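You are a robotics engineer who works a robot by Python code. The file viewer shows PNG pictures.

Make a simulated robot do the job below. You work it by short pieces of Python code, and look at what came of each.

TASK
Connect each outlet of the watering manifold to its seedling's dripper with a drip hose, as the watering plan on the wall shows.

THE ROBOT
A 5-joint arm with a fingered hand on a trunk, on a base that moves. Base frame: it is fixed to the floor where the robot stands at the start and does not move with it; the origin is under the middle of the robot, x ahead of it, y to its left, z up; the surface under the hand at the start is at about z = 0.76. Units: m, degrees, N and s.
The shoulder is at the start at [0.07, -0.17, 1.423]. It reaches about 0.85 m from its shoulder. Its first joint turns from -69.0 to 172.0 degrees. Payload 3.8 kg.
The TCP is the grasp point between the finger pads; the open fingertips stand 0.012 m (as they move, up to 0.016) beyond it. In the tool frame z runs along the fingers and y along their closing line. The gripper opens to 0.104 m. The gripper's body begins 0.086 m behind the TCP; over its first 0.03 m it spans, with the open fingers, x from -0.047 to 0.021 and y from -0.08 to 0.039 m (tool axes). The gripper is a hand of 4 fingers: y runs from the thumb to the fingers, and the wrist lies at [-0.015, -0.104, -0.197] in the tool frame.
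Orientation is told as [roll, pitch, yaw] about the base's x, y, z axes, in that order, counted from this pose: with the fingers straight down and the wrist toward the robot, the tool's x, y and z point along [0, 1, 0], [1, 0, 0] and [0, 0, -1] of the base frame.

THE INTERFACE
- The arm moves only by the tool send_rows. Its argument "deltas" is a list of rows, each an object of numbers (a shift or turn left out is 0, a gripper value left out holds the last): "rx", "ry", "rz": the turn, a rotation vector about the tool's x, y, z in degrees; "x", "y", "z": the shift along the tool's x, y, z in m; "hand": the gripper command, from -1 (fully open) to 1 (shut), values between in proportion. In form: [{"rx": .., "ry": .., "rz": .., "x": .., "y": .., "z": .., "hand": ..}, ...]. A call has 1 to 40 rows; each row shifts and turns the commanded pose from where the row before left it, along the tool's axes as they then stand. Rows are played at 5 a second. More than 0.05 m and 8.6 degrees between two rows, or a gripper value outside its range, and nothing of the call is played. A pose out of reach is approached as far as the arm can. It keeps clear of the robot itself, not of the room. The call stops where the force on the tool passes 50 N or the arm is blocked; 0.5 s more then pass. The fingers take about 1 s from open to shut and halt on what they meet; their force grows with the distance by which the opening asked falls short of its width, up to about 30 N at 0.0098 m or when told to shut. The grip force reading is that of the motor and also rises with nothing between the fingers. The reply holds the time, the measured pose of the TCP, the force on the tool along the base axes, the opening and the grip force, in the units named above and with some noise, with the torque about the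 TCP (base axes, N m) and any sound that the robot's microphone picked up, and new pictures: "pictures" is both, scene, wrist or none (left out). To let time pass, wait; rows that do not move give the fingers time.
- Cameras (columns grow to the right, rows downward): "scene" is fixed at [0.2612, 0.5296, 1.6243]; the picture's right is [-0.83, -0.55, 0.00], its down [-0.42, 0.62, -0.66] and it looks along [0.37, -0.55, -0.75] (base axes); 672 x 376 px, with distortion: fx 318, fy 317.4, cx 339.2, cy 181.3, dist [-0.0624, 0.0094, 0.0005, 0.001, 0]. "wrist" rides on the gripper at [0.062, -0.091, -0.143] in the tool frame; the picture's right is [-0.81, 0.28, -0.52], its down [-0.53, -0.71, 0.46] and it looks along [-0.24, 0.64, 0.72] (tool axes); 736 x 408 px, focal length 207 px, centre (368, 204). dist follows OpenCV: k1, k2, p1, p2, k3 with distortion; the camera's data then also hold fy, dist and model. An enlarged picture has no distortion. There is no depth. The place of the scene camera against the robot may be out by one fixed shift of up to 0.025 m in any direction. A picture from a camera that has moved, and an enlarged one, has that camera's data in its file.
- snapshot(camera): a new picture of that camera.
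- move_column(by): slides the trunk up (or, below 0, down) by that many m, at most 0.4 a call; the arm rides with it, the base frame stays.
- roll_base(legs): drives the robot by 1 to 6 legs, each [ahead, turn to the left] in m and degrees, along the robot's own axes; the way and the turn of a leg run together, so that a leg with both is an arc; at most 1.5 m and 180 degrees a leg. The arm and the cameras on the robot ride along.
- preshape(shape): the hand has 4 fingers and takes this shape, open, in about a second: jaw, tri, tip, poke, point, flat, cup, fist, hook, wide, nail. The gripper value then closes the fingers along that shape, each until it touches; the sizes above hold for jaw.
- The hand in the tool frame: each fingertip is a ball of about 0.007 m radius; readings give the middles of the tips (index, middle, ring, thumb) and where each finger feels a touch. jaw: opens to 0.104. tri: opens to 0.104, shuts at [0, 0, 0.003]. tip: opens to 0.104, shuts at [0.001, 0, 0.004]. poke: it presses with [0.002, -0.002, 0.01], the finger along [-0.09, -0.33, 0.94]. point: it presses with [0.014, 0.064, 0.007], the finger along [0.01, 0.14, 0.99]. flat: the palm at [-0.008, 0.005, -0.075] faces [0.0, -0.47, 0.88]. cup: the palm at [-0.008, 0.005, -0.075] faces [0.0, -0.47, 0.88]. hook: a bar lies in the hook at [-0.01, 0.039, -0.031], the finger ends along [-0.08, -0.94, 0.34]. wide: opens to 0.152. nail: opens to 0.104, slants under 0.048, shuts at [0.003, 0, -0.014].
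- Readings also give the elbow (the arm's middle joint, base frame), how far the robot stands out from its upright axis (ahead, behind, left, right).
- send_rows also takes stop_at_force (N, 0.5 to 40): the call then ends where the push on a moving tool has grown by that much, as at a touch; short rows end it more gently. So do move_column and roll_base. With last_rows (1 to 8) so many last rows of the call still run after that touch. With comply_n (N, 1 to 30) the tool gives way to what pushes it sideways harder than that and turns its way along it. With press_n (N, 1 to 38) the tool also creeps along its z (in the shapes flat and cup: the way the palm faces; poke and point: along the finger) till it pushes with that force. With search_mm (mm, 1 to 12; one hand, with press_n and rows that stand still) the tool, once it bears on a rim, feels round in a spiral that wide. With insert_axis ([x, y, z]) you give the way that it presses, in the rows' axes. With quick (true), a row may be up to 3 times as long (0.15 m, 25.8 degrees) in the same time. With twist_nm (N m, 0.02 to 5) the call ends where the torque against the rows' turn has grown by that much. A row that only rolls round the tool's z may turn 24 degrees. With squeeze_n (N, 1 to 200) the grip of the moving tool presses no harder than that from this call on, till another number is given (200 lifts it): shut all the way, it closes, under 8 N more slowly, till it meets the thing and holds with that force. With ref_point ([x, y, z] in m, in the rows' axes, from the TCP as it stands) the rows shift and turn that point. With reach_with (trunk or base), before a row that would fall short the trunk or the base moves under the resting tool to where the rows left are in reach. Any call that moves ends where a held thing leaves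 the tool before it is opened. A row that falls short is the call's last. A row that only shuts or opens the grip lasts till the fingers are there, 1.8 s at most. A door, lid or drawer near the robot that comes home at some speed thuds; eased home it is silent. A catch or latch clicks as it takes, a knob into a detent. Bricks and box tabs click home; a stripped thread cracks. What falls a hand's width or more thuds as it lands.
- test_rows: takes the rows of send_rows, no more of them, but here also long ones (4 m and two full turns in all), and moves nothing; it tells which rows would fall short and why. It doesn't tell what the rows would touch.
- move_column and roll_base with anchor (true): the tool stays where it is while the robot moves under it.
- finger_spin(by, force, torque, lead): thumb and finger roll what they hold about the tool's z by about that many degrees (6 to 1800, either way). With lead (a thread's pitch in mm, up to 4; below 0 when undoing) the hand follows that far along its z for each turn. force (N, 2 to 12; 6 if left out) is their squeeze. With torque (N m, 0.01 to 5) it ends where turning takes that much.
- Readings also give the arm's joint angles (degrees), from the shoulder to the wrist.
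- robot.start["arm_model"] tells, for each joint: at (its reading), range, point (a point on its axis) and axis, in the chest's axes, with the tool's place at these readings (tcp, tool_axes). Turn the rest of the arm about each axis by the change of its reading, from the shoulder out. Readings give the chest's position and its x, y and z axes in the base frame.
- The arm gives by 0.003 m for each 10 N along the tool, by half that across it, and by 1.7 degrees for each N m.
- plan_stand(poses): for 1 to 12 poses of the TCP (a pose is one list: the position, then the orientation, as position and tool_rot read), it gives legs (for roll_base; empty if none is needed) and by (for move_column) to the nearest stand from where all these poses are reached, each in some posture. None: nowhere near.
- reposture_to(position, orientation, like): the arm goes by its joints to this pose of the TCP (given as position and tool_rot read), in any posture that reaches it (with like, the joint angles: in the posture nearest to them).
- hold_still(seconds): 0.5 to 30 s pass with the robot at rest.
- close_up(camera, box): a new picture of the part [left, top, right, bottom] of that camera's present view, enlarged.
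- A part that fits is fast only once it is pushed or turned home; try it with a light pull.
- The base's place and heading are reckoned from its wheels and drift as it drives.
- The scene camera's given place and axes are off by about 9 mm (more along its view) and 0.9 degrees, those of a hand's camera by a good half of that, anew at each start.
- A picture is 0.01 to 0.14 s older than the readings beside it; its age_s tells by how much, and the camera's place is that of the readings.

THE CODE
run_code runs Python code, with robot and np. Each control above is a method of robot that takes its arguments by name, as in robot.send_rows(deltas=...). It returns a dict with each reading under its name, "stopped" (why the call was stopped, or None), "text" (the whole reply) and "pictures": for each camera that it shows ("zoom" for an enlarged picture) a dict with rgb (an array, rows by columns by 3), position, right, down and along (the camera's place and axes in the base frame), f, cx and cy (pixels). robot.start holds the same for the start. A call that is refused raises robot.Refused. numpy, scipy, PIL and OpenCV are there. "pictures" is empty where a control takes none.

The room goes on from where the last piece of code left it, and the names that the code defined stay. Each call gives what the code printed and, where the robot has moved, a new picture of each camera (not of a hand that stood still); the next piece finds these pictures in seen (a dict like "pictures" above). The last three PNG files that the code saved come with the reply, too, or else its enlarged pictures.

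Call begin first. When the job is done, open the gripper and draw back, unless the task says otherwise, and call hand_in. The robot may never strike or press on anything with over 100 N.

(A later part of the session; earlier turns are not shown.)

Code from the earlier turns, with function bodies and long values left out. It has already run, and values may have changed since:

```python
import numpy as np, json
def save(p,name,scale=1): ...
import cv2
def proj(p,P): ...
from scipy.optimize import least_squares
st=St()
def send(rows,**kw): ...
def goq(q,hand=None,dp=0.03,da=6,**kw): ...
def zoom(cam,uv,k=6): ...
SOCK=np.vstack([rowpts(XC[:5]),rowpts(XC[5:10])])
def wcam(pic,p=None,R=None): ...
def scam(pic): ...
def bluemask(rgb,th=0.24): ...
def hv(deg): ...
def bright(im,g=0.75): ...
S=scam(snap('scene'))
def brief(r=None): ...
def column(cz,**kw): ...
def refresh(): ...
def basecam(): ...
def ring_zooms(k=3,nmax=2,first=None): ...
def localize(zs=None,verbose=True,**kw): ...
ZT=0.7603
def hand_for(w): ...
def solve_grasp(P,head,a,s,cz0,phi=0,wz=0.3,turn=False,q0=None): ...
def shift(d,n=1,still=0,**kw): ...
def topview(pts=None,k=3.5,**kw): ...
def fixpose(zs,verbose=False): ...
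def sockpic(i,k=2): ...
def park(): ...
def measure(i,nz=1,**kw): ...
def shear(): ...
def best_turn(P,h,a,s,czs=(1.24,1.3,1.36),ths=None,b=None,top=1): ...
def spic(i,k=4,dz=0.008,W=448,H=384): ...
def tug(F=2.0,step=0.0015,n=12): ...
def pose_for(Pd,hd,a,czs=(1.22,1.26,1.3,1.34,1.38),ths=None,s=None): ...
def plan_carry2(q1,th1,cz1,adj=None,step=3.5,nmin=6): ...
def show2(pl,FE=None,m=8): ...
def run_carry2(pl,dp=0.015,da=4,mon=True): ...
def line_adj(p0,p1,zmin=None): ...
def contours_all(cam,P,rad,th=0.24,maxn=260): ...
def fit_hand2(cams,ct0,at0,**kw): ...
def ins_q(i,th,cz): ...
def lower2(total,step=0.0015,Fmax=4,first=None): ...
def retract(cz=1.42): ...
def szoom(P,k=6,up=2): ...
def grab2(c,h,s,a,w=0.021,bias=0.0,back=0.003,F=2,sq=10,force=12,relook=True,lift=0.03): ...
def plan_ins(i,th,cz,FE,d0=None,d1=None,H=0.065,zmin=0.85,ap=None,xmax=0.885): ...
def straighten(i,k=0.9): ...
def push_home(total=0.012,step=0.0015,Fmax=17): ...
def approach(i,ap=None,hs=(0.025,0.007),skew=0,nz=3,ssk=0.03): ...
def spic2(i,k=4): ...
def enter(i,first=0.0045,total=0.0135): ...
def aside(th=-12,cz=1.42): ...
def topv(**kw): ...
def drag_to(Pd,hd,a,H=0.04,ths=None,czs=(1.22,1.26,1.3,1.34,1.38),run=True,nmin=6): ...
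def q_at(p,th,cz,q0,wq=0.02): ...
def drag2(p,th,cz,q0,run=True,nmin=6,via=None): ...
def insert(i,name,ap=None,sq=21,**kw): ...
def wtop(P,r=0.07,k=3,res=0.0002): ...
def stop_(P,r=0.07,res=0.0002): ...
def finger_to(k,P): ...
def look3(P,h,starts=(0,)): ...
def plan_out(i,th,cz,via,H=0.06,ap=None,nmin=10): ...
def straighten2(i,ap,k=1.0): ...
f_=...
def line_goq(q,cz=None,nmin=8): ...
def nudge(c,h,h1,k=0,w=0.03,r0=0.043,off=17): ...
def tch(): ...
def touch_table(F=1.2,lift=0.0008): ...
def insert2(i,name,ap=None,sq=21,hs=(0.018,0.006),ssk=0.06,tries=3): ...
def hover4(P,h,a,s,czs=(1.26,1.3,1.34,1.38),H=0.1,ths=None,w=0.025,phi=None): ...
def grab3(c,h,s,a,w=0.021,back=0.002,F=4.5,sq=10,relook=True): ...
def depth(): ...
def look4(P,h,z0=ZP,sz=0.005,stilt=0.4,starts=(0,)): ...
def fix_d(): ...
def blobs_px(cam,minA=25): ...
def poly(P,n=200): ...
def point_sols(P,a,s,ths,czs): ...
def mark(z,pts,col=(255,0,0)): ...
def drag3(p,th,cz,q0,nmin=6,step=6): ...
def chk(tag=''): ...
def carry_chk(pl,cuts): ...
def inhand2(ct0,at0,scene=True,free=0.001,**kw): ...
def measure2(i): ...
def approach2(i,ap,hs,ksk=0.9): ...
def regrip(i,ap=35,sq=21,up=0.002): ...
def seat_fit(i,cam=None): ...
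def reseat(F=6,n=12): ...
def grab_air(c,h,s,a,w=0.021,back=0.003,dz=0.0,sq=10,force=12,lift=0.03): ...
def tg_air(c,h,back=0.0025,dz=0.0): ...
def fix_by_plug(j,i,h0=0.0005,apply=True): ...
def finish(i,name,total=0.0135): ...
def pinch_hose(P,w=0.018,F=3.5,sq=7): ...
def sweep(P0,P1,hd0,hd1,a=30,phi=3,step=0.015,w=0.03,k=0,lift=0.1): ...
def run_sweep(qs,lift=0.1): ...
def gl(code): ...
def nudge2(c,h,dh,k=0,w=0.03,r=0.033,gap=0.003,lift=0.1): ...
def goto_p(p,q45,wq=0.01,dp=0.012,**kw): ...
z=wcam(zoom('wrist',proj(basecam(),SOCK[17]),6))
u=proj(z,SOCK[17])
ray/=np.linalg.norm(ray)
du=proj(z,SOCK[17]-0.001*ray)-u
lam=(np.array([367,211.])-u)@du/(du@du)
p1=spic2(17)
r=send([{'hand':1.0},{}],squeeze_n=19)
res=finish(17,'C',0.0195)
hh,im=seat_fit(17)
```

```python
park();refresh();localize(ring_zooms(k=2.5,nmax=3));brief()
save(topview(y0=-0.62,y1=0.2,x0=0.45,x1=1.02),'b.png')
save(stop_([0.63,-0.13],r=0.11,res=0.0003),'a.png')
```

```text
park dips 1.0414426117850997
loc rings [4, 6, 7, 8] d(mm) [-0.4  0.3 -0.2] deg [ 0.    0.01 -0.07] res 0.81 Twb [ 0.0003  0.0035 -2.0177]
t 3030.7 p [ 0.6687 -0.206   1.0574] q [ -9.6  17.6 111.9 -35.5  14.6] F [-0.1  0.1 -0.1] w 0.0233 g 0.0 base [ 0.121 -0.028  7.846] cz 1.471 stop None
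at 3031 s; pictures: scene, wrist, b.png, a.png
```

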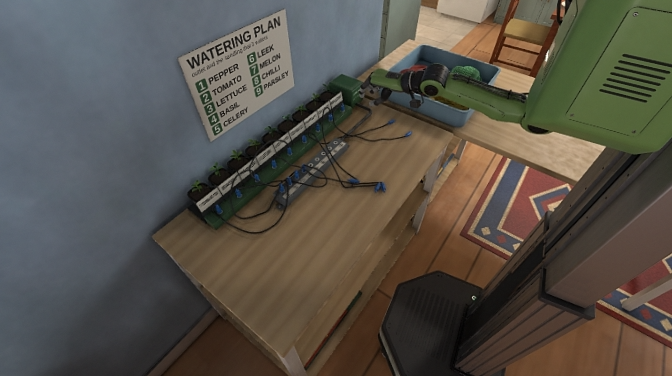

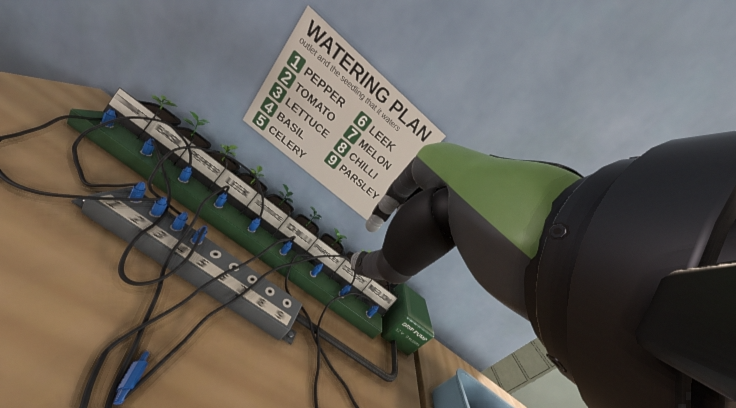

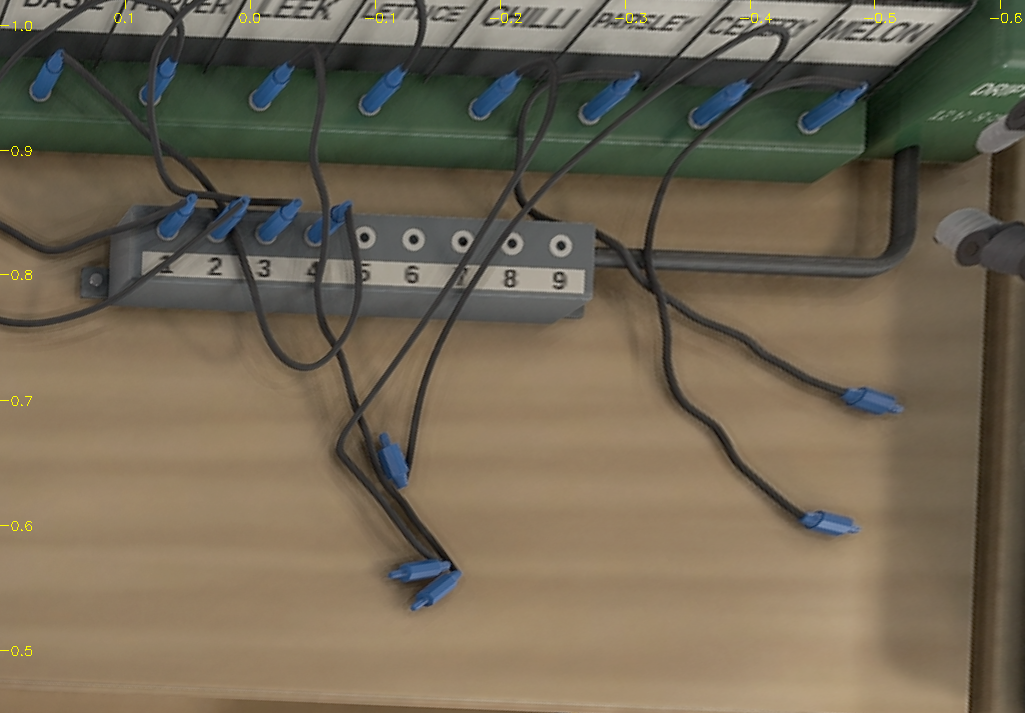

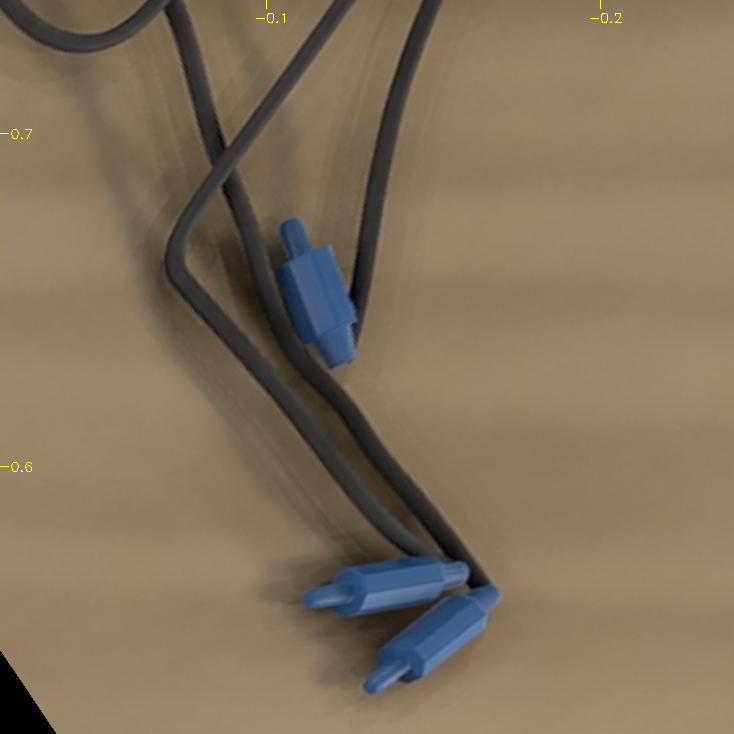

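```python
def dark(cam):
    g=cv2.cvtColor(cam['rgb'],cv2.COLOR_RGB2GRAY).astype(np.float32);bg=cv2.morphologyEx(g,cv2.MORPH_CLOSE,cv2.getStructuringElement(cv2.MORPH_ELLIPSE,(41,41)))
    hsv=cv2.cvtColor(cam['rgb'],cv2.COLOR_RGB2HSV)
    return np.clip(((bg-g)/np.maximum(bg,1)-0.15)/0.25,0,1)*(hsv[...,1]<110)
def slices(cams,xs,y0,y1,z0=0.755,z1=0.88,res=0.0005):
    D=[dark(cm) for cm in cams];ims=[]
    ys=np.arange(y1,y0,-res);zs=np.arange(z1,z0,-res)
    for x in xs:
        Y,Z=np.meshgrid(ys,zs);Pw=np.stack([x+0*Y,Y,Z],-1);ch=[]
        for cm,d in zip(cams,D):
            uv=proj(cm,Pw).astype(np.float32)-0.5;ch.append(cv2.remap(d.astype(np.float32),uv[...,0],uv[...,1],cv2.INTER_LINEAR))
        m=np.min(ch,0);n,lab,stt,cen=cv2.connectedComponentsWithStats((m>0.5).astype(np.uint8))
        print('x',x,[(round(float(y1-cen[k,0]*res),4),round(float(z1-cen[k,1]*res),4),int(stt[k,4])) for k in range(1,n) if stt[k,4]>25])
        while len(ch)<3: ch.append(m)
        im=(np.stack(ch[:3],-1)*255).astype(np.uint8).copy()
        for y in np.arange(np.ceil(y0*20),y1*20)/20: u=int((y1-y)/res);cv2.line(im,(u,0),(u,6),(255,255,255),1);cv2.putText(im,'%.2f'%y,(u-18,18),0,0.35,(255,255,255),1)
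        for zz in (0.76,0.78,0.8,0.82,0.84,0.86): v=int((z1-zz)/res);cv2.line(im,(0,v),(6,v),(255,255,255),1);cv2.putText(im,'%.2f'%zz,(8,v+4),0,0.35,(255,255,255),1)
        ims.append(im)
    return np.hstack(ims)
zp=wcam(zoom('wrist',proj(basecam(),np.array([0.69,-0.11,0.78])),2.5))
hover4(np.array([0.685,-0.125]),-12,37,-1,czs=(1.3,1.34),H=0.14,ths=np.arange(25,56,3.))
localize(ring_zooms(k=2.5,nmax=3));brief()
Pm=np.array([0.68,-0.11,0.78])
zw=wcam(zoom('wrist',proj(basecam(),Pm),2.5));zs_=scam(zoom('scene',proj(S,Pm),6))
save(slices([zs_,zw,zp],(0.66,0.68,0.70,0.72),-0.18,-0.03),'a.png');save(bright(zw['rgb']),'b.png')
```

```text
1.6 th46 cz1.34 [-34, 44, 88, -6, -3]
[-34.  44.  88.  -6.  -3.] 1.34 {'pos': 0.0, 'phi': 0.5, 'skew': 0.1, 'a': 37.2, 'turn': 0.0}
loc rings [4, 5, 7, 8] d(mm) [-0.4 -0.7 -0.2] deg [ 0.    0.01 -0.16] res 0.08 Twb [ 0.0003  0.0047 -2.1784]
t 3045.0 p [ 0.6833 -0.1252  0.9124] q [-34.6  44.8  88.2  -6.1  -2.6] F [-0.2 -0.3 -0. ] w 0.0219 g 0.1 base [ 0.122 -0.027 46.109] cz 1.478 stop None
x 0.66 [(-0.0951, 0.8104, 40), (-0.0962, 0.7757, 49), (-0.0755, 0.7748, 40), (-0.1245, 0.7711, 94), (-0.0959, 0.7663, 204), (-0.0726, 0.763, 171), (-0.0704, 0.7575, 38)]
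x 0.68 [(-0.0478, 0.8468, 86), (-0.0804, 0.8412, 46), (-0.077, 0.7735, 244), (-0.1263, 0.7724, 120), (-0.0854, 0.771, 117), (-0.0846, 0.7594, 84)]
x 0.7 [(-0.0613, 0.8784, 53), (-0.0736, 0.8689, 101), (-0.1431, 0.8659, 33), (-0.0699, 0.8266, 140), (-0.0861, 0.7864, 156), (-0.0728, 0.7757, 148), (-0.1284, 0.7766, 115), (-0.0785, 0.77, 30)]
x 0.72 [(-0.1426, 0.8763, 27), (-0.069, 0.866, 148), (-0.1461, 0.8732, 43), (-0.1474, 0.853, 28), (-0.0657, 0.8459, 75), (-0.0949, 0.8016, 155), (-0.0447, 0.7943, 243), (-0.1293, 0.786, 103), (-0.0608, 0.784, 150)]
at 3045 s; pictures: scene, wrist, a.png, b.png
```

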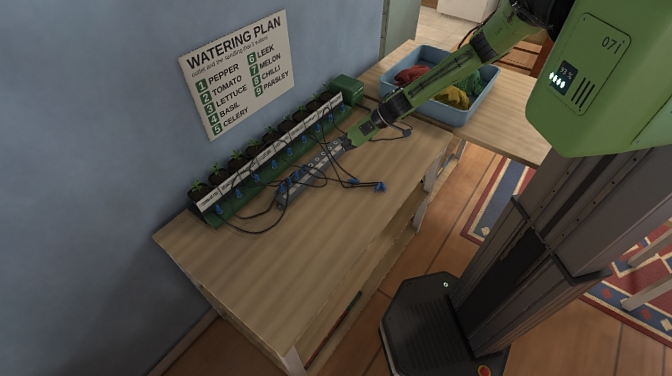

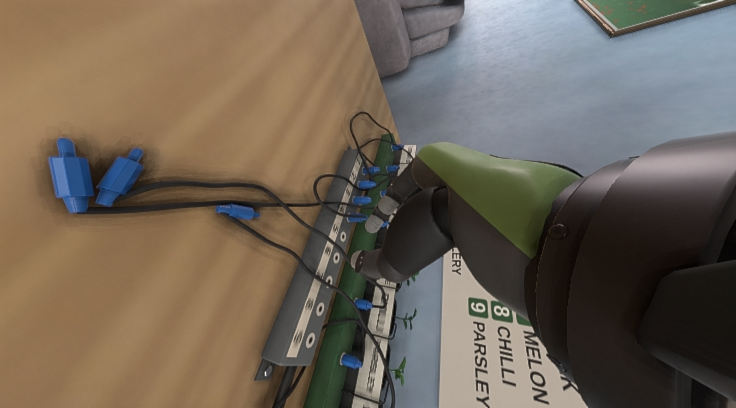

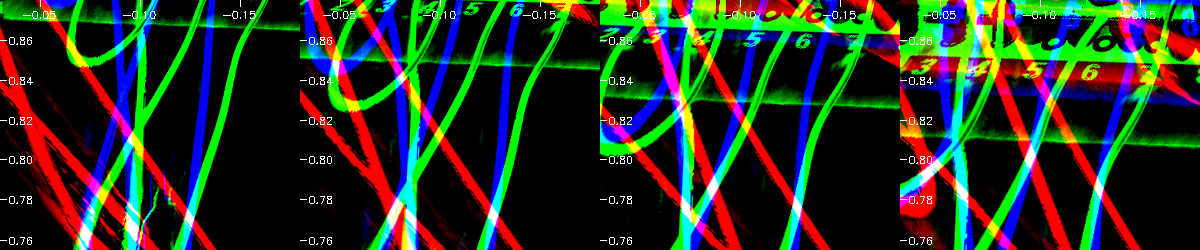

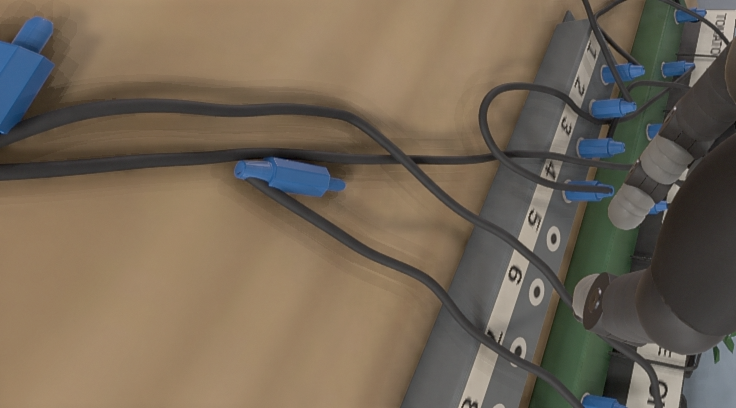

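```python
def pinch_air(T,w=0.016,sq=9,dz=-0.0005):
    T=np.array(T,float)+[0,0,dz];send([{'hand':hand_for(w)},{},{}])
    def tipm(): return st.p+st.R@np.array([0.0008,st.tips[[0,3],1].mean(),0.0042])
    g=tipm();shift(np.r_[(T-g)[:2],0]);refresh();g=tipm();column(st.cp[2]-(g[2]-T[2]-0.025));refresh()
    fixpose(ring_zooms(k=2.5,nmax=3),True);g=tipm();print(((g-T)*1e3).round(1))
    if np.linalg.norm((T-g)[:2])>0.001: shift(np.r_[(T-g)[:2],0]);refresh();fixpose(ring_zooms(k=2.5,nmax=3));g=tipm()
    column(st.cp[2]-(g[2]-T[2]),stop_at_force=2);refresh();fixpose(ring_zooms(k=2.5,nmax=3),True);g=tipm();print(((g-T)*1e3).round(1),st.F.round(1),tch())
    if abs(g[2]-T[2])>0.001 and st.F[2]<1.2: column(st.cp[2]-(g[2]-T[2]));refresh()
    im=bright(wcam(zoom('wrist',proj(basecam(),T),5))['rgb'])
    r=send([{'hand':1.0},{},{},{}],squeeze_n=sq);refresh();print('closed',r['gripper_force'],shear(),tch())
    return im
q,cz,e=solve_grasp(np.array([0.695,-0.128,0.7752]),-8,37,-1,1.345,phi=0.5,q0=st.q);print(q.round(),cz,e);goq(q);refresh()
im=pinch_air([0.695,-0.128,0.7752])
column(st.cp[2]+0.02);refresh();print(shear(),tch())
save(np.vstack([im,bright(wcam(zoom('wrist',proj(basecam(),st.p),3))['rgb'])]),'a.png')
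```

```text
[-34.  46.  86.  -2.  -5.] 1.3389121608486907 {'pos': np.float64(9.206937982025826e-06), 'phi': np.float64(0.42123980664302274), 'skew': np.float64(0.9672032809696479), 'a': np.float64(39.45417166497379), 'turn': np.float64(7.976839934918609e-06)}
fix [7, 8] [1.3 1.  0.2] [-0.02 -0.01  0.03] res 0.11
[-0.9 -1.  24.2]
fix [7, 8] [ 1.3  0.9 -0.4] [0.01 0.02 0.02] res 0.16
[ 0.5 -0.3 -0.5] [0.  0.1 0.2] [False, False, False, False]
closed 8.9 [0.5, 14.9, -0.5] [False, False, False, False]
[0.5, 14.9, -0.5] [False, False, False, False]
at 3058 s; pictures: scene, wrist, a.png
```

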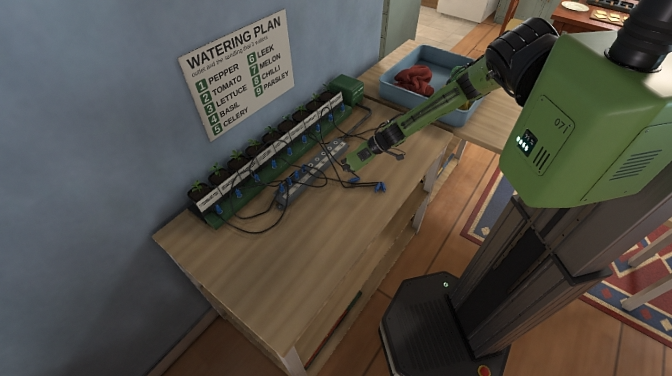

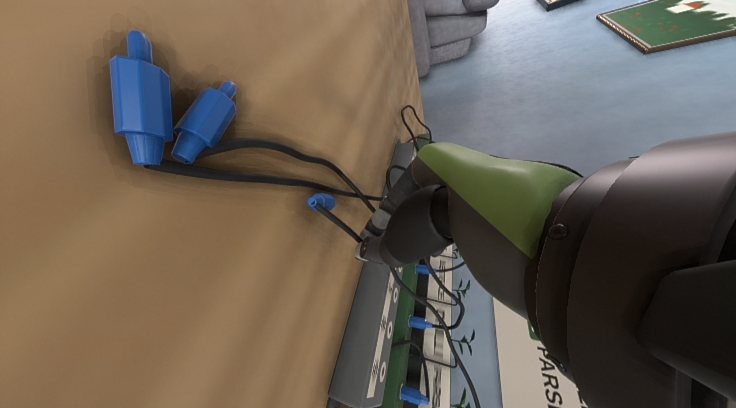

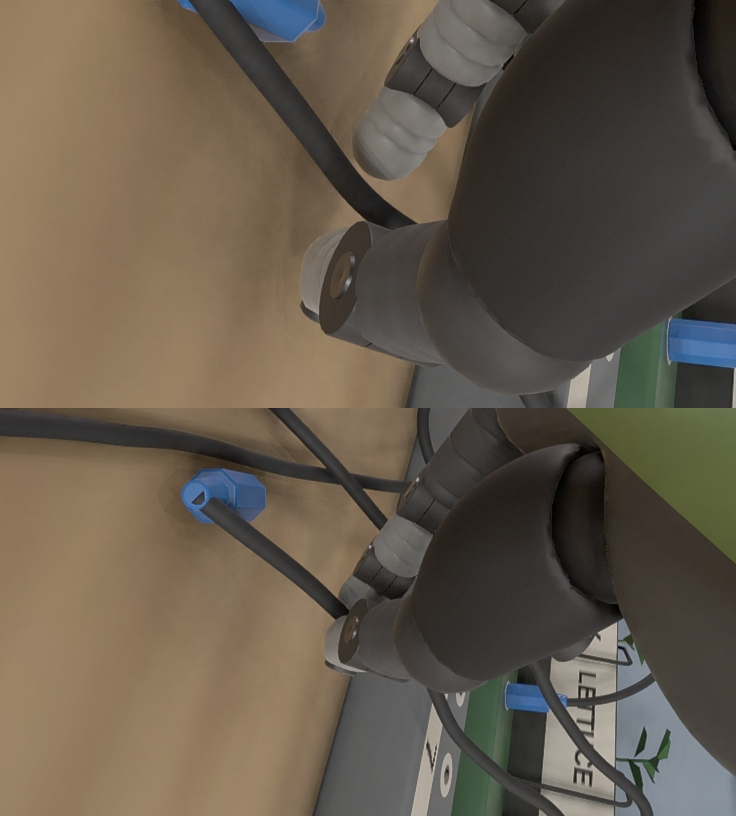

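```python
column(st.cp[2]+0.055);refresh();print(shear(),st.p)
o=best_turn(np.array([0.625,-0.32]),-22,39,-1,czs=(1.34,1.36),ths=np.arange(20,56,3.));print(f_(o),o[0][3])
_,th,cz,hh,q=o[0]
save(bright(scam(zoom('scene',proj(S,np.array([0.65,-0.13,0.8])),6))['rgb']),'a.png')
```

```text
[0.5, 14.9, -0.5] [ 0.692  -0.1282  0.853 ]
1.6 th29 cz1.34 [-37, 48, 81, 7, -4] -23
at 3060 s; pictures: scene, wrist, a.png
```

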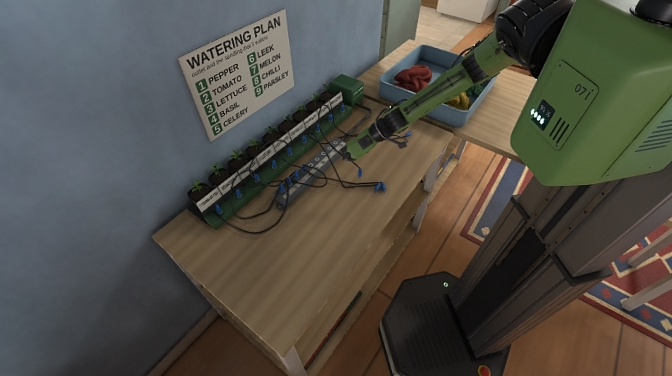

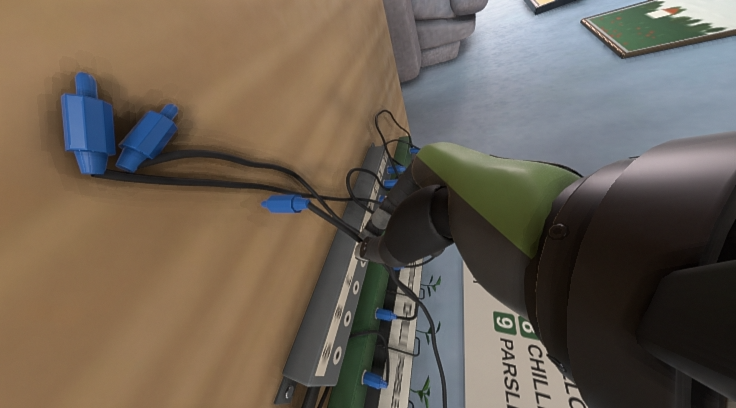

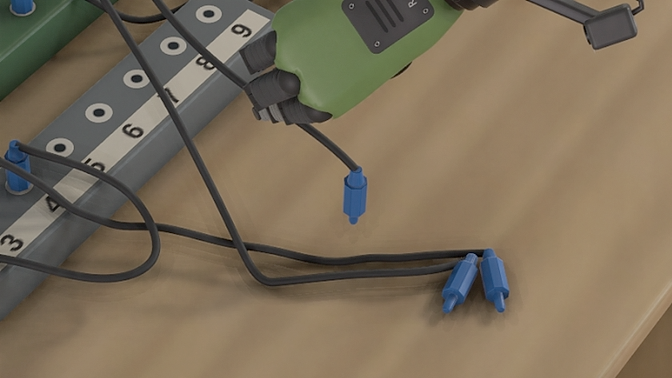

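```python
o=best_turn(np.array([0.63,-0.355]),-25,39,-1,czs=(1.34,),ths=np.arange(20,46,2.));print(f_(o),o[0][3])
_,th,cz,hh,q=o[0]
drag3([0.63,-0.355,0.855],th,st.cp[2],q,nmin=6,step=5);brief();print(shear())
def hang_fit(P0):
    P0=np.array(P0,float);z=wcam(zoom('wrist',proj(basecam(),P0),3));z2=scam(zoom('scene',proj(S,P0),6))
    out=[]
    for cm in (z,z2):
        m=bluemask(cm['rgb']);n,lab,stt,cen=cv2.connectedComponentsWithStats(m);u=proj(cm,P0)
        k=min([k for k in range(1,n) if stt[k,4]>150],key=lambda k:np.linalg.norm(cen[k]-u));out.append(cen[k]+0.5)
    s=least_squares(lambda x:np.r_[(proj(z,x)-out[0])/z['f']*0.2,(proj(z2,x)-out[1])/z2['f']*1.2],P0,x_scale=1e-3)
    print('centre',s.x.round(4),'res mm',(s.fun*1e3).round(1));return s.x,np.vstack([bright(z['rgb']),cv2.resize(bright(z2['rgb']),(736,412))])
ch,im=hang_fit(st.p+[-0.055,0.02,-0.045]);save(im,'a.png')
```

```text
1.7 th28 cz1.34 [-36, 49, 76, 10, -2] -25
[-38.  51.  78.  10.  -2.] z [ 0.58 -0.26 -0.77] y [ 0.4   0.92 -0.02]
path [[0.69, -0.13, 0.85], [0.67, -0.2, 0.85], [0.65, -0.28, 0.85], [0.63, -0.35, 0.85]] low 0.843 maxx 0.700 
t 3071.1 p [ 0.6295 -0.3555  0.8557] q [-37.7  51.4  77.9  10.2  -1.7] F [-0.2 -0.3  0.1] w 0.0 g 9.1 base [ 0.12  -0.027 27.969] cz 1.414 stop None
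[0.5, 14.9, -0.5]
centre [ 0.5739 -0.3487  0.8048] res mm [0.1 0.  0.  0.1]
at 3071 s; pictures: scene, wrist, a.png
```

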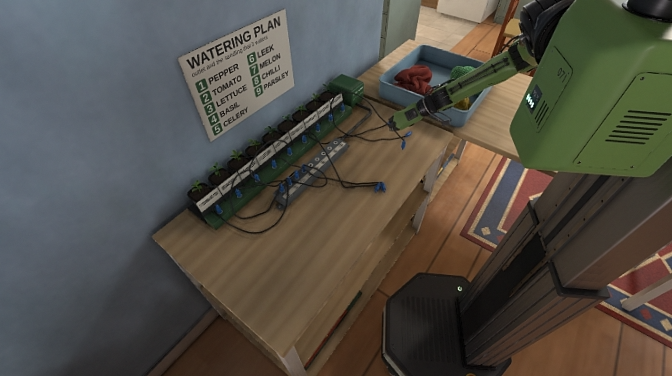

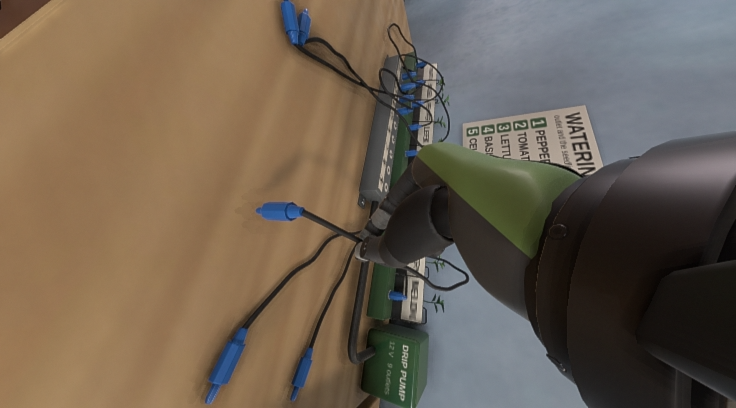

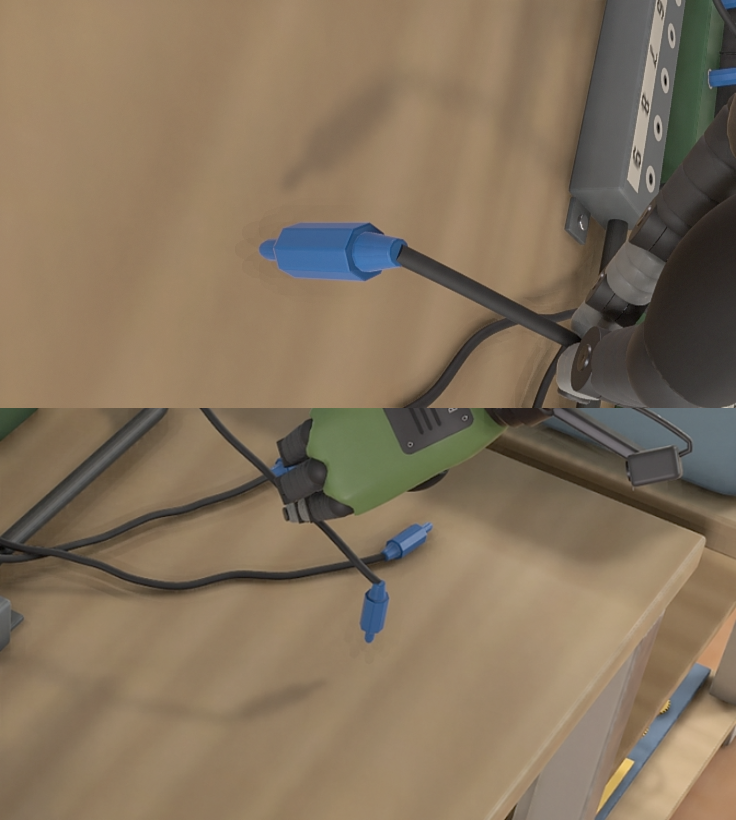

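```python
def lay(ch,hd,extra=0.004):
    """dangling plug with centre ch is laid so that it points along hd"""
    column(st.cp[2]-(ch[2]-0.024-ZT+0.001));prev=np.zeros(3);dr=-hv(hd)
    for t in (20,40,60,75,88):
        t=np.radians(t);p=dr*0.047*np.sin(t)+np.array([0,0,-0.046*(1-np.cos(t))*0.92-0.002]);shift(p-prev,n=2);prev=p
    shift(dr*extra,n=1);refresh();print(st.p.round(3),st.F.round(1),shear())
    send([{'hand':hand_for(0.02)},{},{}])
lay(ch,-80)
shift([-0.01,0,0.02]);column(1.47);refresh()
save(topview(y0=-0.62,y1=0.2,x0=0.45,x1=1.02),'b.png')
```

```text
[ 0.618 -0.305  0.79 ] [-0.2  0.3 -0. ] [0.5, 14.9, -0.5]
at 3082 s; pictures: scene, wrist, b.png
```

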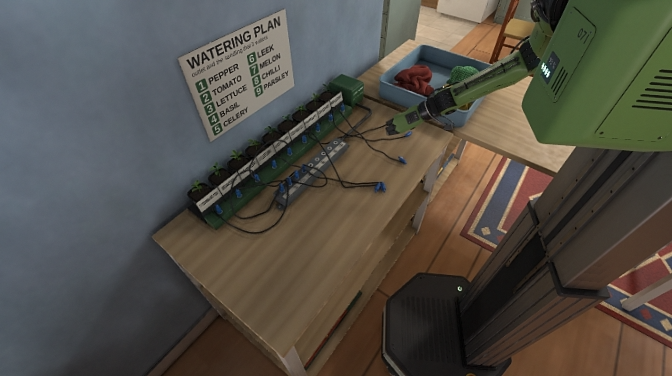

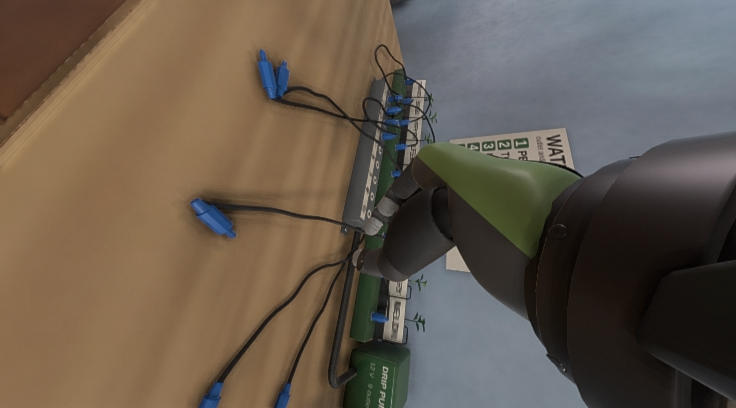

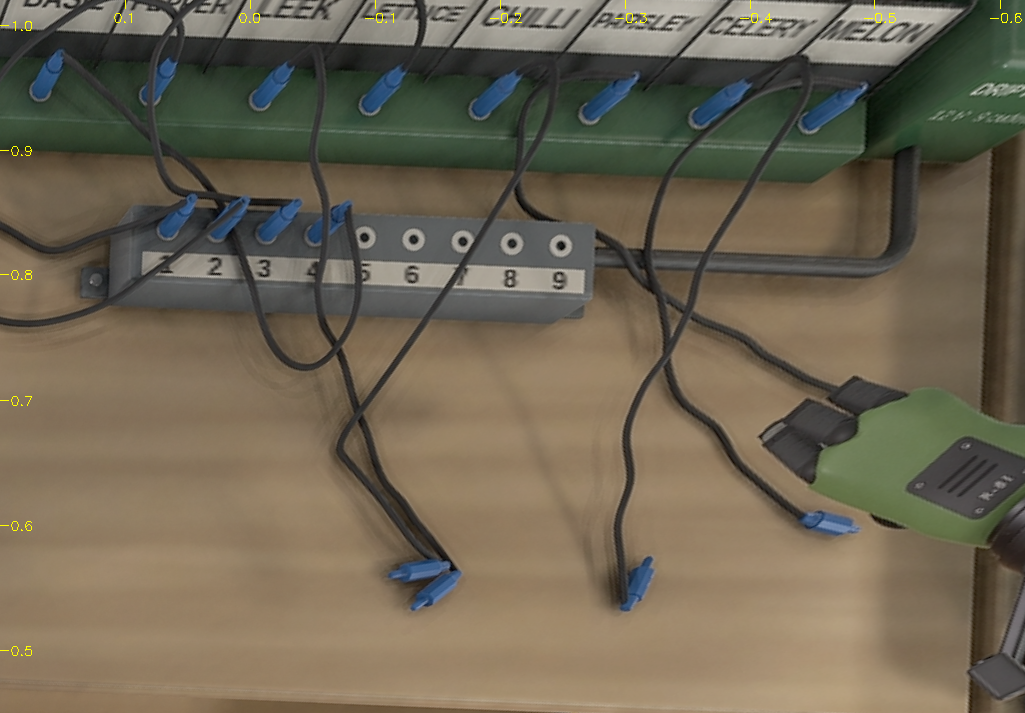

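```python
hover4(np.array([0.66,-0.085]),0,37,-1,czs=(1.3,1.34),H=0.14,ths=np.arange(35,62,3.))
localize(ring_zooms(k=2.5,nmax=3));brief()
Pm=np.array([0.63,-0.10,0.77])
zw=wcam(zoom('wrist',proj(basecam(),Pm),2));zs_=scam(zoom('scene',proj(S,Pm),6))
save(slices([zs_,zw],(0.59,0.61,0.63,0.65,0.68,0.70),-0.15,-0.05,z1=0.81),'a.png');save(bright(zw['rgb']),'b.png')
```

```text
2.8 th50 cz1.34 [-38, 44, 90, -3, -6]
[-39.  45.  91.  -1.  -8.] 1.335 {'pos': 0.0, 'phi': 0.5, 'skew': 0.6, 'a': 38.5, 'turn': 0.0}
loc rings [4, 5, 6, 7] d(mm) [1.6 0.1 0.9] deg [-0.01 -0.02  0.23] res 0.22 Twb [ 0.0015  0.0022 -1.9457]
t 3093.5 p [ 0.66  -0.087  0.911] q [-38.9  45.1  90.3  -0.7  -7.9] F [-0.1  0.1  0.1] w 0.0229 g 0.1 base [ 0.122 -0.029 50.081] cz 1.476 stop None
x 0.59 [(-0.1214, 0.7848, 158), (-0.1211, 0.7718, 213), (-0.1442, 0.7639, 246)]
x 0.61 [(-0.1079, 0.7836, 165), (-0.1076, 0.7705, 197), (-0.1288, 0.7638, 198)]
x 0.63 [(-0.0921, 0.7834, 177), (-0.0918, 0.7699, 220), (-0.1138, 0.7622, 271)]
x 0.65 [(-0.0832, 0.7849, 117), (-0.0784, 0.7663, 176), (-0.1017, 0.7641, 167)]
x 0.68 [(-0.0803, 0.7728, 442), (-0.0835, 0.7589, 179)]
x 0.7 [(-0.0868, 0.786, 142), (-0.0751, 0.7742, 244)]
at 3094 s; pictures: scene, wrist, a.png, b.png
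```

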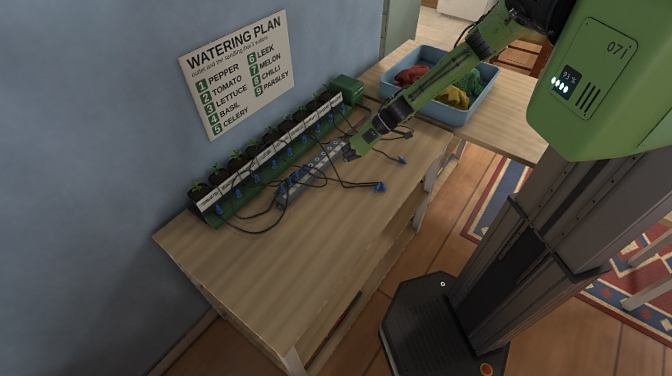

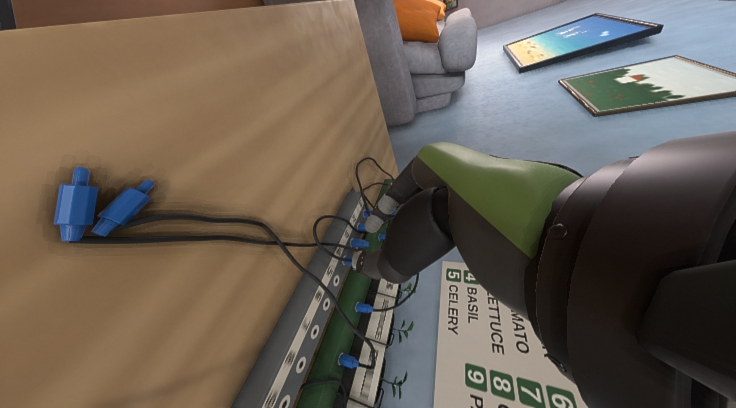

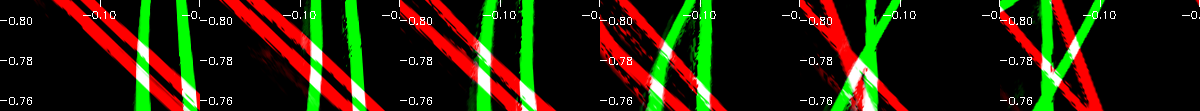

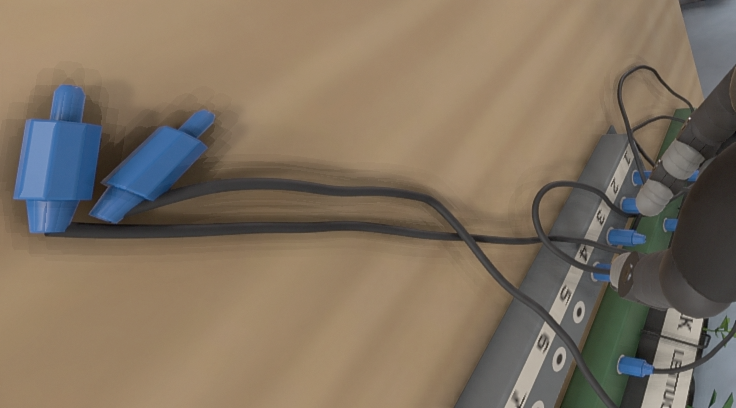

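```python
T=np.array([0.605,-0.111,0.7712])
for hd in (10,20,30):
    o=best_turn(T[:2],hd,37,-1,czs=(1.3,1.34,1.38,1.42),ths=np.arange(40,90,3.));print(hd,f_(o) if o else None,o[0][3] if o else '')
    o=best_turn(T[:2],hd,25,-1,czs=(1.3,1.34,1.38,1.42),ths=np.arange(40,90,3.));print(hd,f_(o) if o else None,o[0][3] if o else '')
```

```text
10 1.3 th55 cz1.38 [-45, 40, 80, 16, -15] 9
10 1.8 th70 cz1.42 [-47, 38, 63, 29, -1] 10
20 1.8 th61 cz1.38 [-49, 42, 73, 28, -16] 19
20 2.9 th76 cz1.42 [-49, 37, 55, 38, -3] 18
30 3.6 th76 cz1.42 [-44, 33, 44, 52, -21] 28
30 4.5 th88 cz1.42 [-47, 31, 34, 57, -7] 28
at 3094 s; pictures: none, as the robot has not moved
```

```python
hover4(T[:2],20,37,-1,czs=(1.38,),H=0.08,ths=np.arange(55,66,2.));refresh();localize(ring_zooms(k=2.5,nmax=3))
Pm=T.copy()
zw=wcam(zoom('wrist',proj(basecam(),Pm),3));zs_=scam(zoom('scene',proj(S,Pm),6))
_=slices([zs_,zw],(0.595,0.605,0.615),-0.15,-0.08,z1=0.80)
im=pinch_air(T,w=0.012)
column(st.cp[2]+0.02);refresh();print(shear(),tch())
save(np.vstack([im,bright(wcam(zoom('wrist',proj(basecam(),st.p),3))['rgb'])]),'a.png')
```

```text
1.8 th61 cz1.38 [-49, 42, 73, 28, -16]
[-49.  42.  74.  27. -17.] 1.38 {'pos': 0.0, 'phi': 0.5, 'skew': 0.0, 'a': 37.0, 'turn': 0.0}
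loc rings [5, 6] d(mm) [-2.   0.4 -0.2] deg [-0.    0.01 -0.11] res 0.21 Twb [-0.0003  0.0037 -2.0535]
x 0.595 [(-0.1463, 0.7957, 153), (-0.12, 0.7818, 119), (-0.1164, 0.7732, 139), (-0.1396, 0.7647, 169), (-0.1367, 0.7564, 69)]
x 0.605 [(-0.1141, 0.7809, 136), (-0.1097, 0.772, 144), (-0.1318, 0.764, 190), (-0.1289, 0.7564, 74)]
x 0.615 [(-0.1333, 0.7971, 122), (-0.1064, 0.7807, 160), (-0.1032, 0.7711, 167), (-0.1245, 0.7647, 187), (-0.1213, 0.7566, 77)]
fix [4, 5] [0.5 0.2 0. ] [-0.   -0.   -0.01] res 0.09
[-1.1 -1.2 25.7]
fix [4, 5] [-0.7 -1.6 -0.6] [-0.01  0.06 -0.02] res 0.10
[ 0.6  0.7 -0.1] [0.  0.4 0.1] [False, False, False, False]
closed 8.6 [8.5, -3.3, -0.6] [False, False, False, False]
[8.4, 0.4, -1.2] [False, False, False, False]
at 3119 s; pictures: scene, wrist, a.png
```

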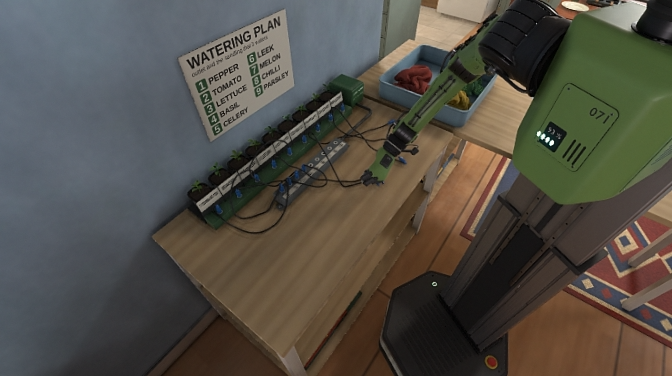

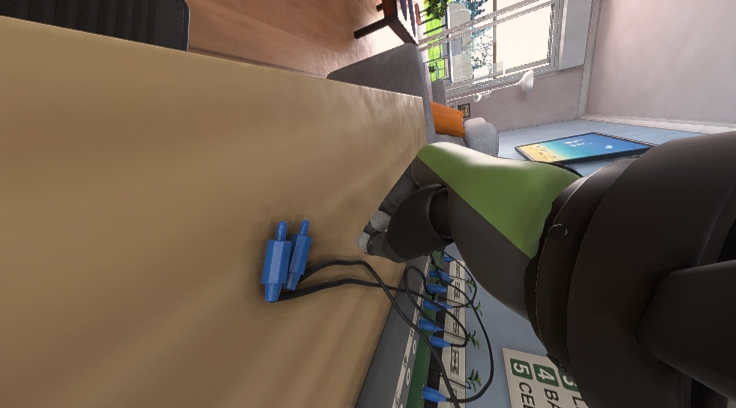

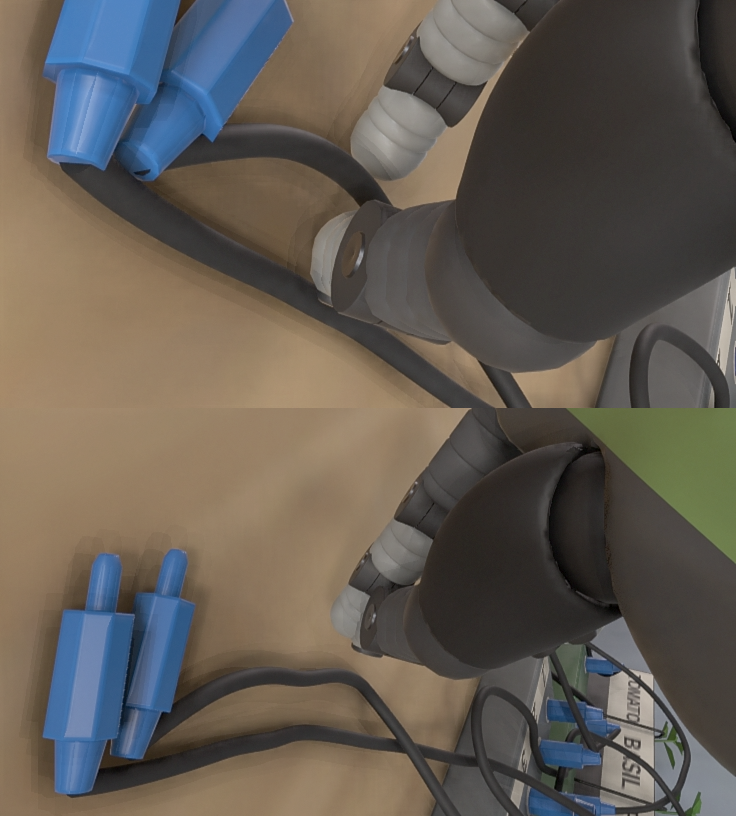

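```python
send([{'hand':hand_for(0.02)},{},{}]);column(1.485);refresh();localize(ring_zooms(k=2.5,nmax=3));print(shear())
Pm=np.array([0.63,-0.10,0.77])
zw=wcam(zoom('wrist',proj(basecam(),Pm),2));zs_=scam(zoom('scene',proj(S,Pm),6))
_=slices([zs_,zw],(0.58,0.59,0.60,0.61,0.62,0.63,0.65,0.68,0.70,0.71,0.72),-0.15,-0.05,z1=0.81);save(bright(zw['rgb']),'b.png');save(stop_([0.62,-0.12],r=0.1,res=0.0003),'a.png')
```

```text
loc rings [5, 6] d(mm) [ 0.6  0.1 -0.1] deg [-0.    0.01 -0.08] res 0.16 Twb [ 0.0005  0.0047 -2.134 ]
[0.6, 32.3, 1.1]
x 0.58 []
x 0.59 []
x 0.6 [(-0.1424, 0.7922, 193), (-0.1429, 0.7871, 55), (-0.1451, 0.7734, 392)]
x 0.61 [(-0.1319, 0.7883, 219), (-0.1319, 0.7712, 321)]
x 0.62 [(-0.1192, 0.7896, 219), (-0.1197, 0.7843, 58), (-0.1213, 0.7694, 232), (-0.147, 0.7683, 148)]
x 0.63 [(-0.1073, 0.7876, 193), (-0.1074, 0.7828, 39), (-0.1091, 0.7698, 328), (-0.1371, 0.7655, 361)]
x 0.65 [(-0.0916, 0.7823, 143), (-0.0867, 0.7658, 248), (-0.1139, 0.7637, 222), (-0.114, 0.7587, 41)]
x 0.68 [(-0.0842, 0.7735, 280), (-0.0741, 0.7705, 218), (-0.0874, 0.7664, 27), (-0.0834, 0.7574, 71)]
x 0.7 [(-0.0724, 0.806, 152), (-0.0818, 0.7852, 114), (-0.0701, 0.7751, 196)]
x 0.71 [(-0.0792, 0.8087, 74), (-0.0856, 0.792, 131), (-0.0615, 0.7797, 154), (-0.0695, 0.7711, 103)]
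x 0.72 [(-0.0894, 0.8003, 134), (-0.0537, 0.7838, 162), (-0.0667, 0.7695, 107)]
at 3125 s; pictures: scene, wrist, b.png, a.png
```

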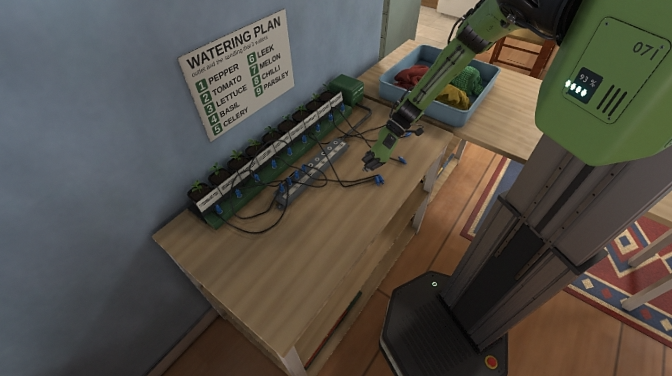

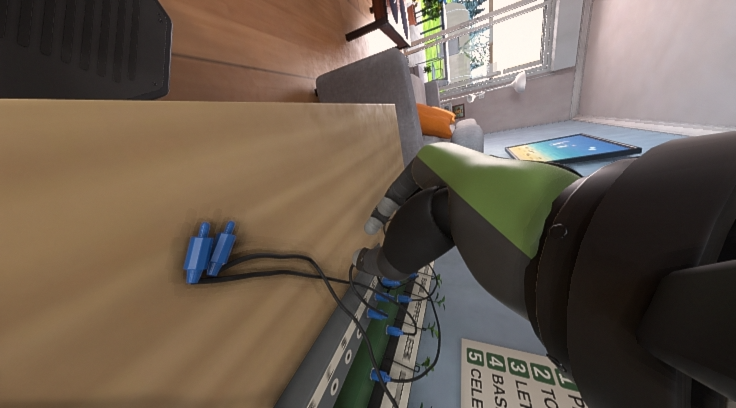

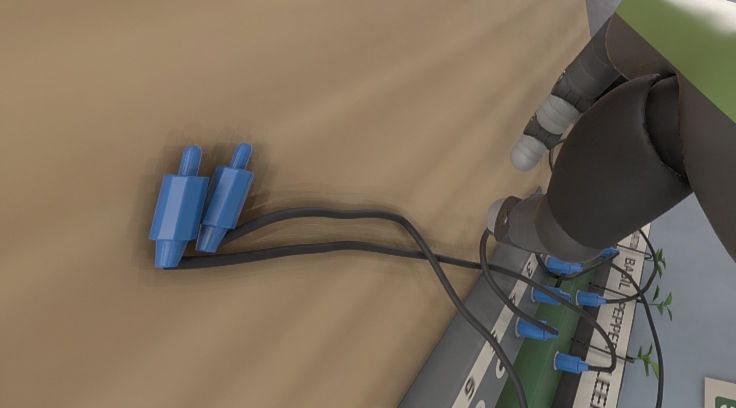

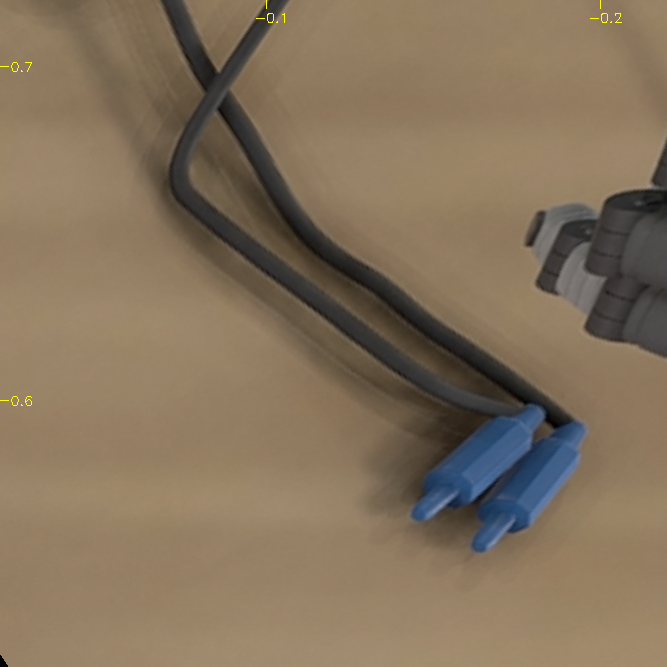

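```python
T=np.array([0.712,-0.0864,0.7935])
hover4(T[:2],-21,37,-1,czs=(1.34,1.38),H=0.11,ths=np.arange(30,60,2.));refresh();localize(ring_zooms(k=2.5,nmax=3))
zw=wcam(zoom('wrist',proj(basecam(),T),3));zs_=scam(zoom('scene',proj(S,T),6))
_=slices([zs_,zw],(0.702,0.712,0.722),-0.12,-0.05,z1=0.82);save(bright(zw['rgb']),'a.png')
```

```text
0.7 th48 cz1.38 [-22, 35, 77, -9, -8]
[-22.  35.  77. -11.  -7.] 1.38 {'pos': 0.0, 'phi': 0.5, 'skew': -0.1, 'a': 36.6, 'turn': -0.0}
loc rings [4, 5, 6, 7, 8] d(mm) [ 1.8 -0.4  0.8] deg [-0.01 -0.01  0.12] res 0.17 Twb [ 0.0021  0.0028 -2.0127]
x 0.702 [(-0.0826, 0.7859, 165), (-0.0706, 0.773, 332)]
x 0.712 [(-0.0789, 0.8141, 40), (-0.0867, 0.7932, 153), (-0.0605, 0.7794, 228), (-0.0754, 0.7632, 123)]
x 0.722 [(-0.0902, 0.8019, 184), (-0.0531, 0.7827, 195), (-0.0752, 0.7591, 120)]
at 3136 s; pictures: scene, wrist, a.png
```

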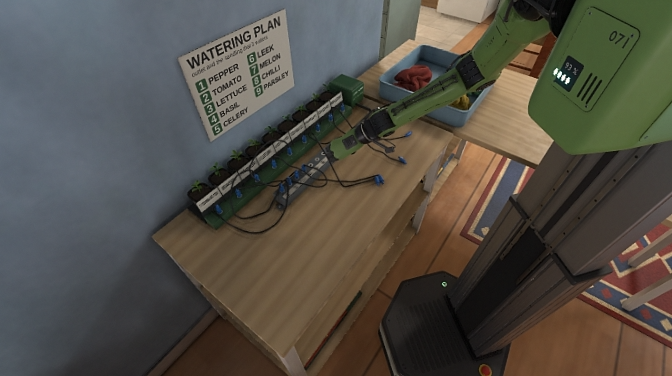

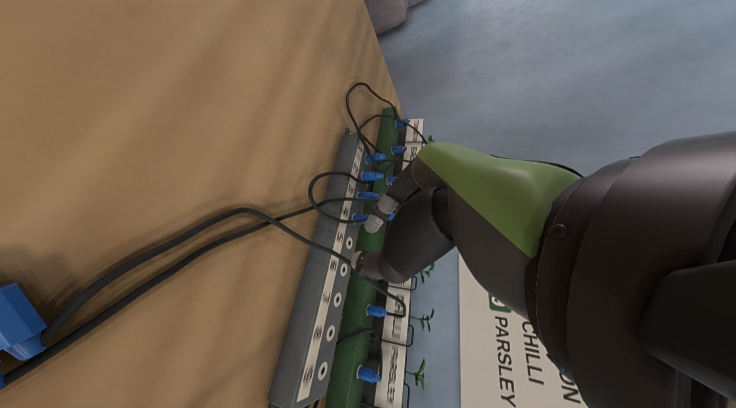

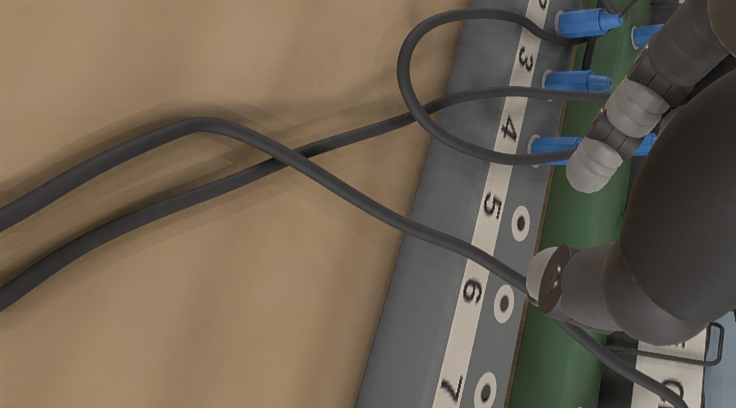

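```python
im=pinch_air([0.712,-0.0867,0.7932],w=0.015)
column(st.cp[2]+0.02);refresh();print(shear(),tch())
if 13<shear()[1]<18 and abs(shear()[0])<4:
    column(1.485);refresh();print(shear(),st.p)
save(bright(scam(zoom('scene',proj(S,np.array([0.68,-0.13,0.8])),4))['rgb']),'a.png')
```

```text
fix [6, 7, 8] [-0.8 -0.4 -0.2] [ 0.01  0.01 -0.  ] res 0.12
[-0.7 -1.3 25.7]
fix [5, 6, 7, 8] [-1.6  0.8  0. ] [ 0.06 -0.    0.04] res 1.35
fix [6, 7, 8] [-1.7  0.8 -0.5] [ 0.04  0.02 -0.03] res 0.18
[-0.6 -0.2 -0.1] [0.  0.2 0.1] [False, False, False, False]
closed 9.2 [1.5, 13.6, 0.0] [False, False, False, False]
[1.5, 13.6, 0.0] [False, False, False, False]
[1.5, 13.6, 0.0] [ 0.7103 -0.0852  0.8786]
at 3149 s; pictures: scene, wrist, a.png
```

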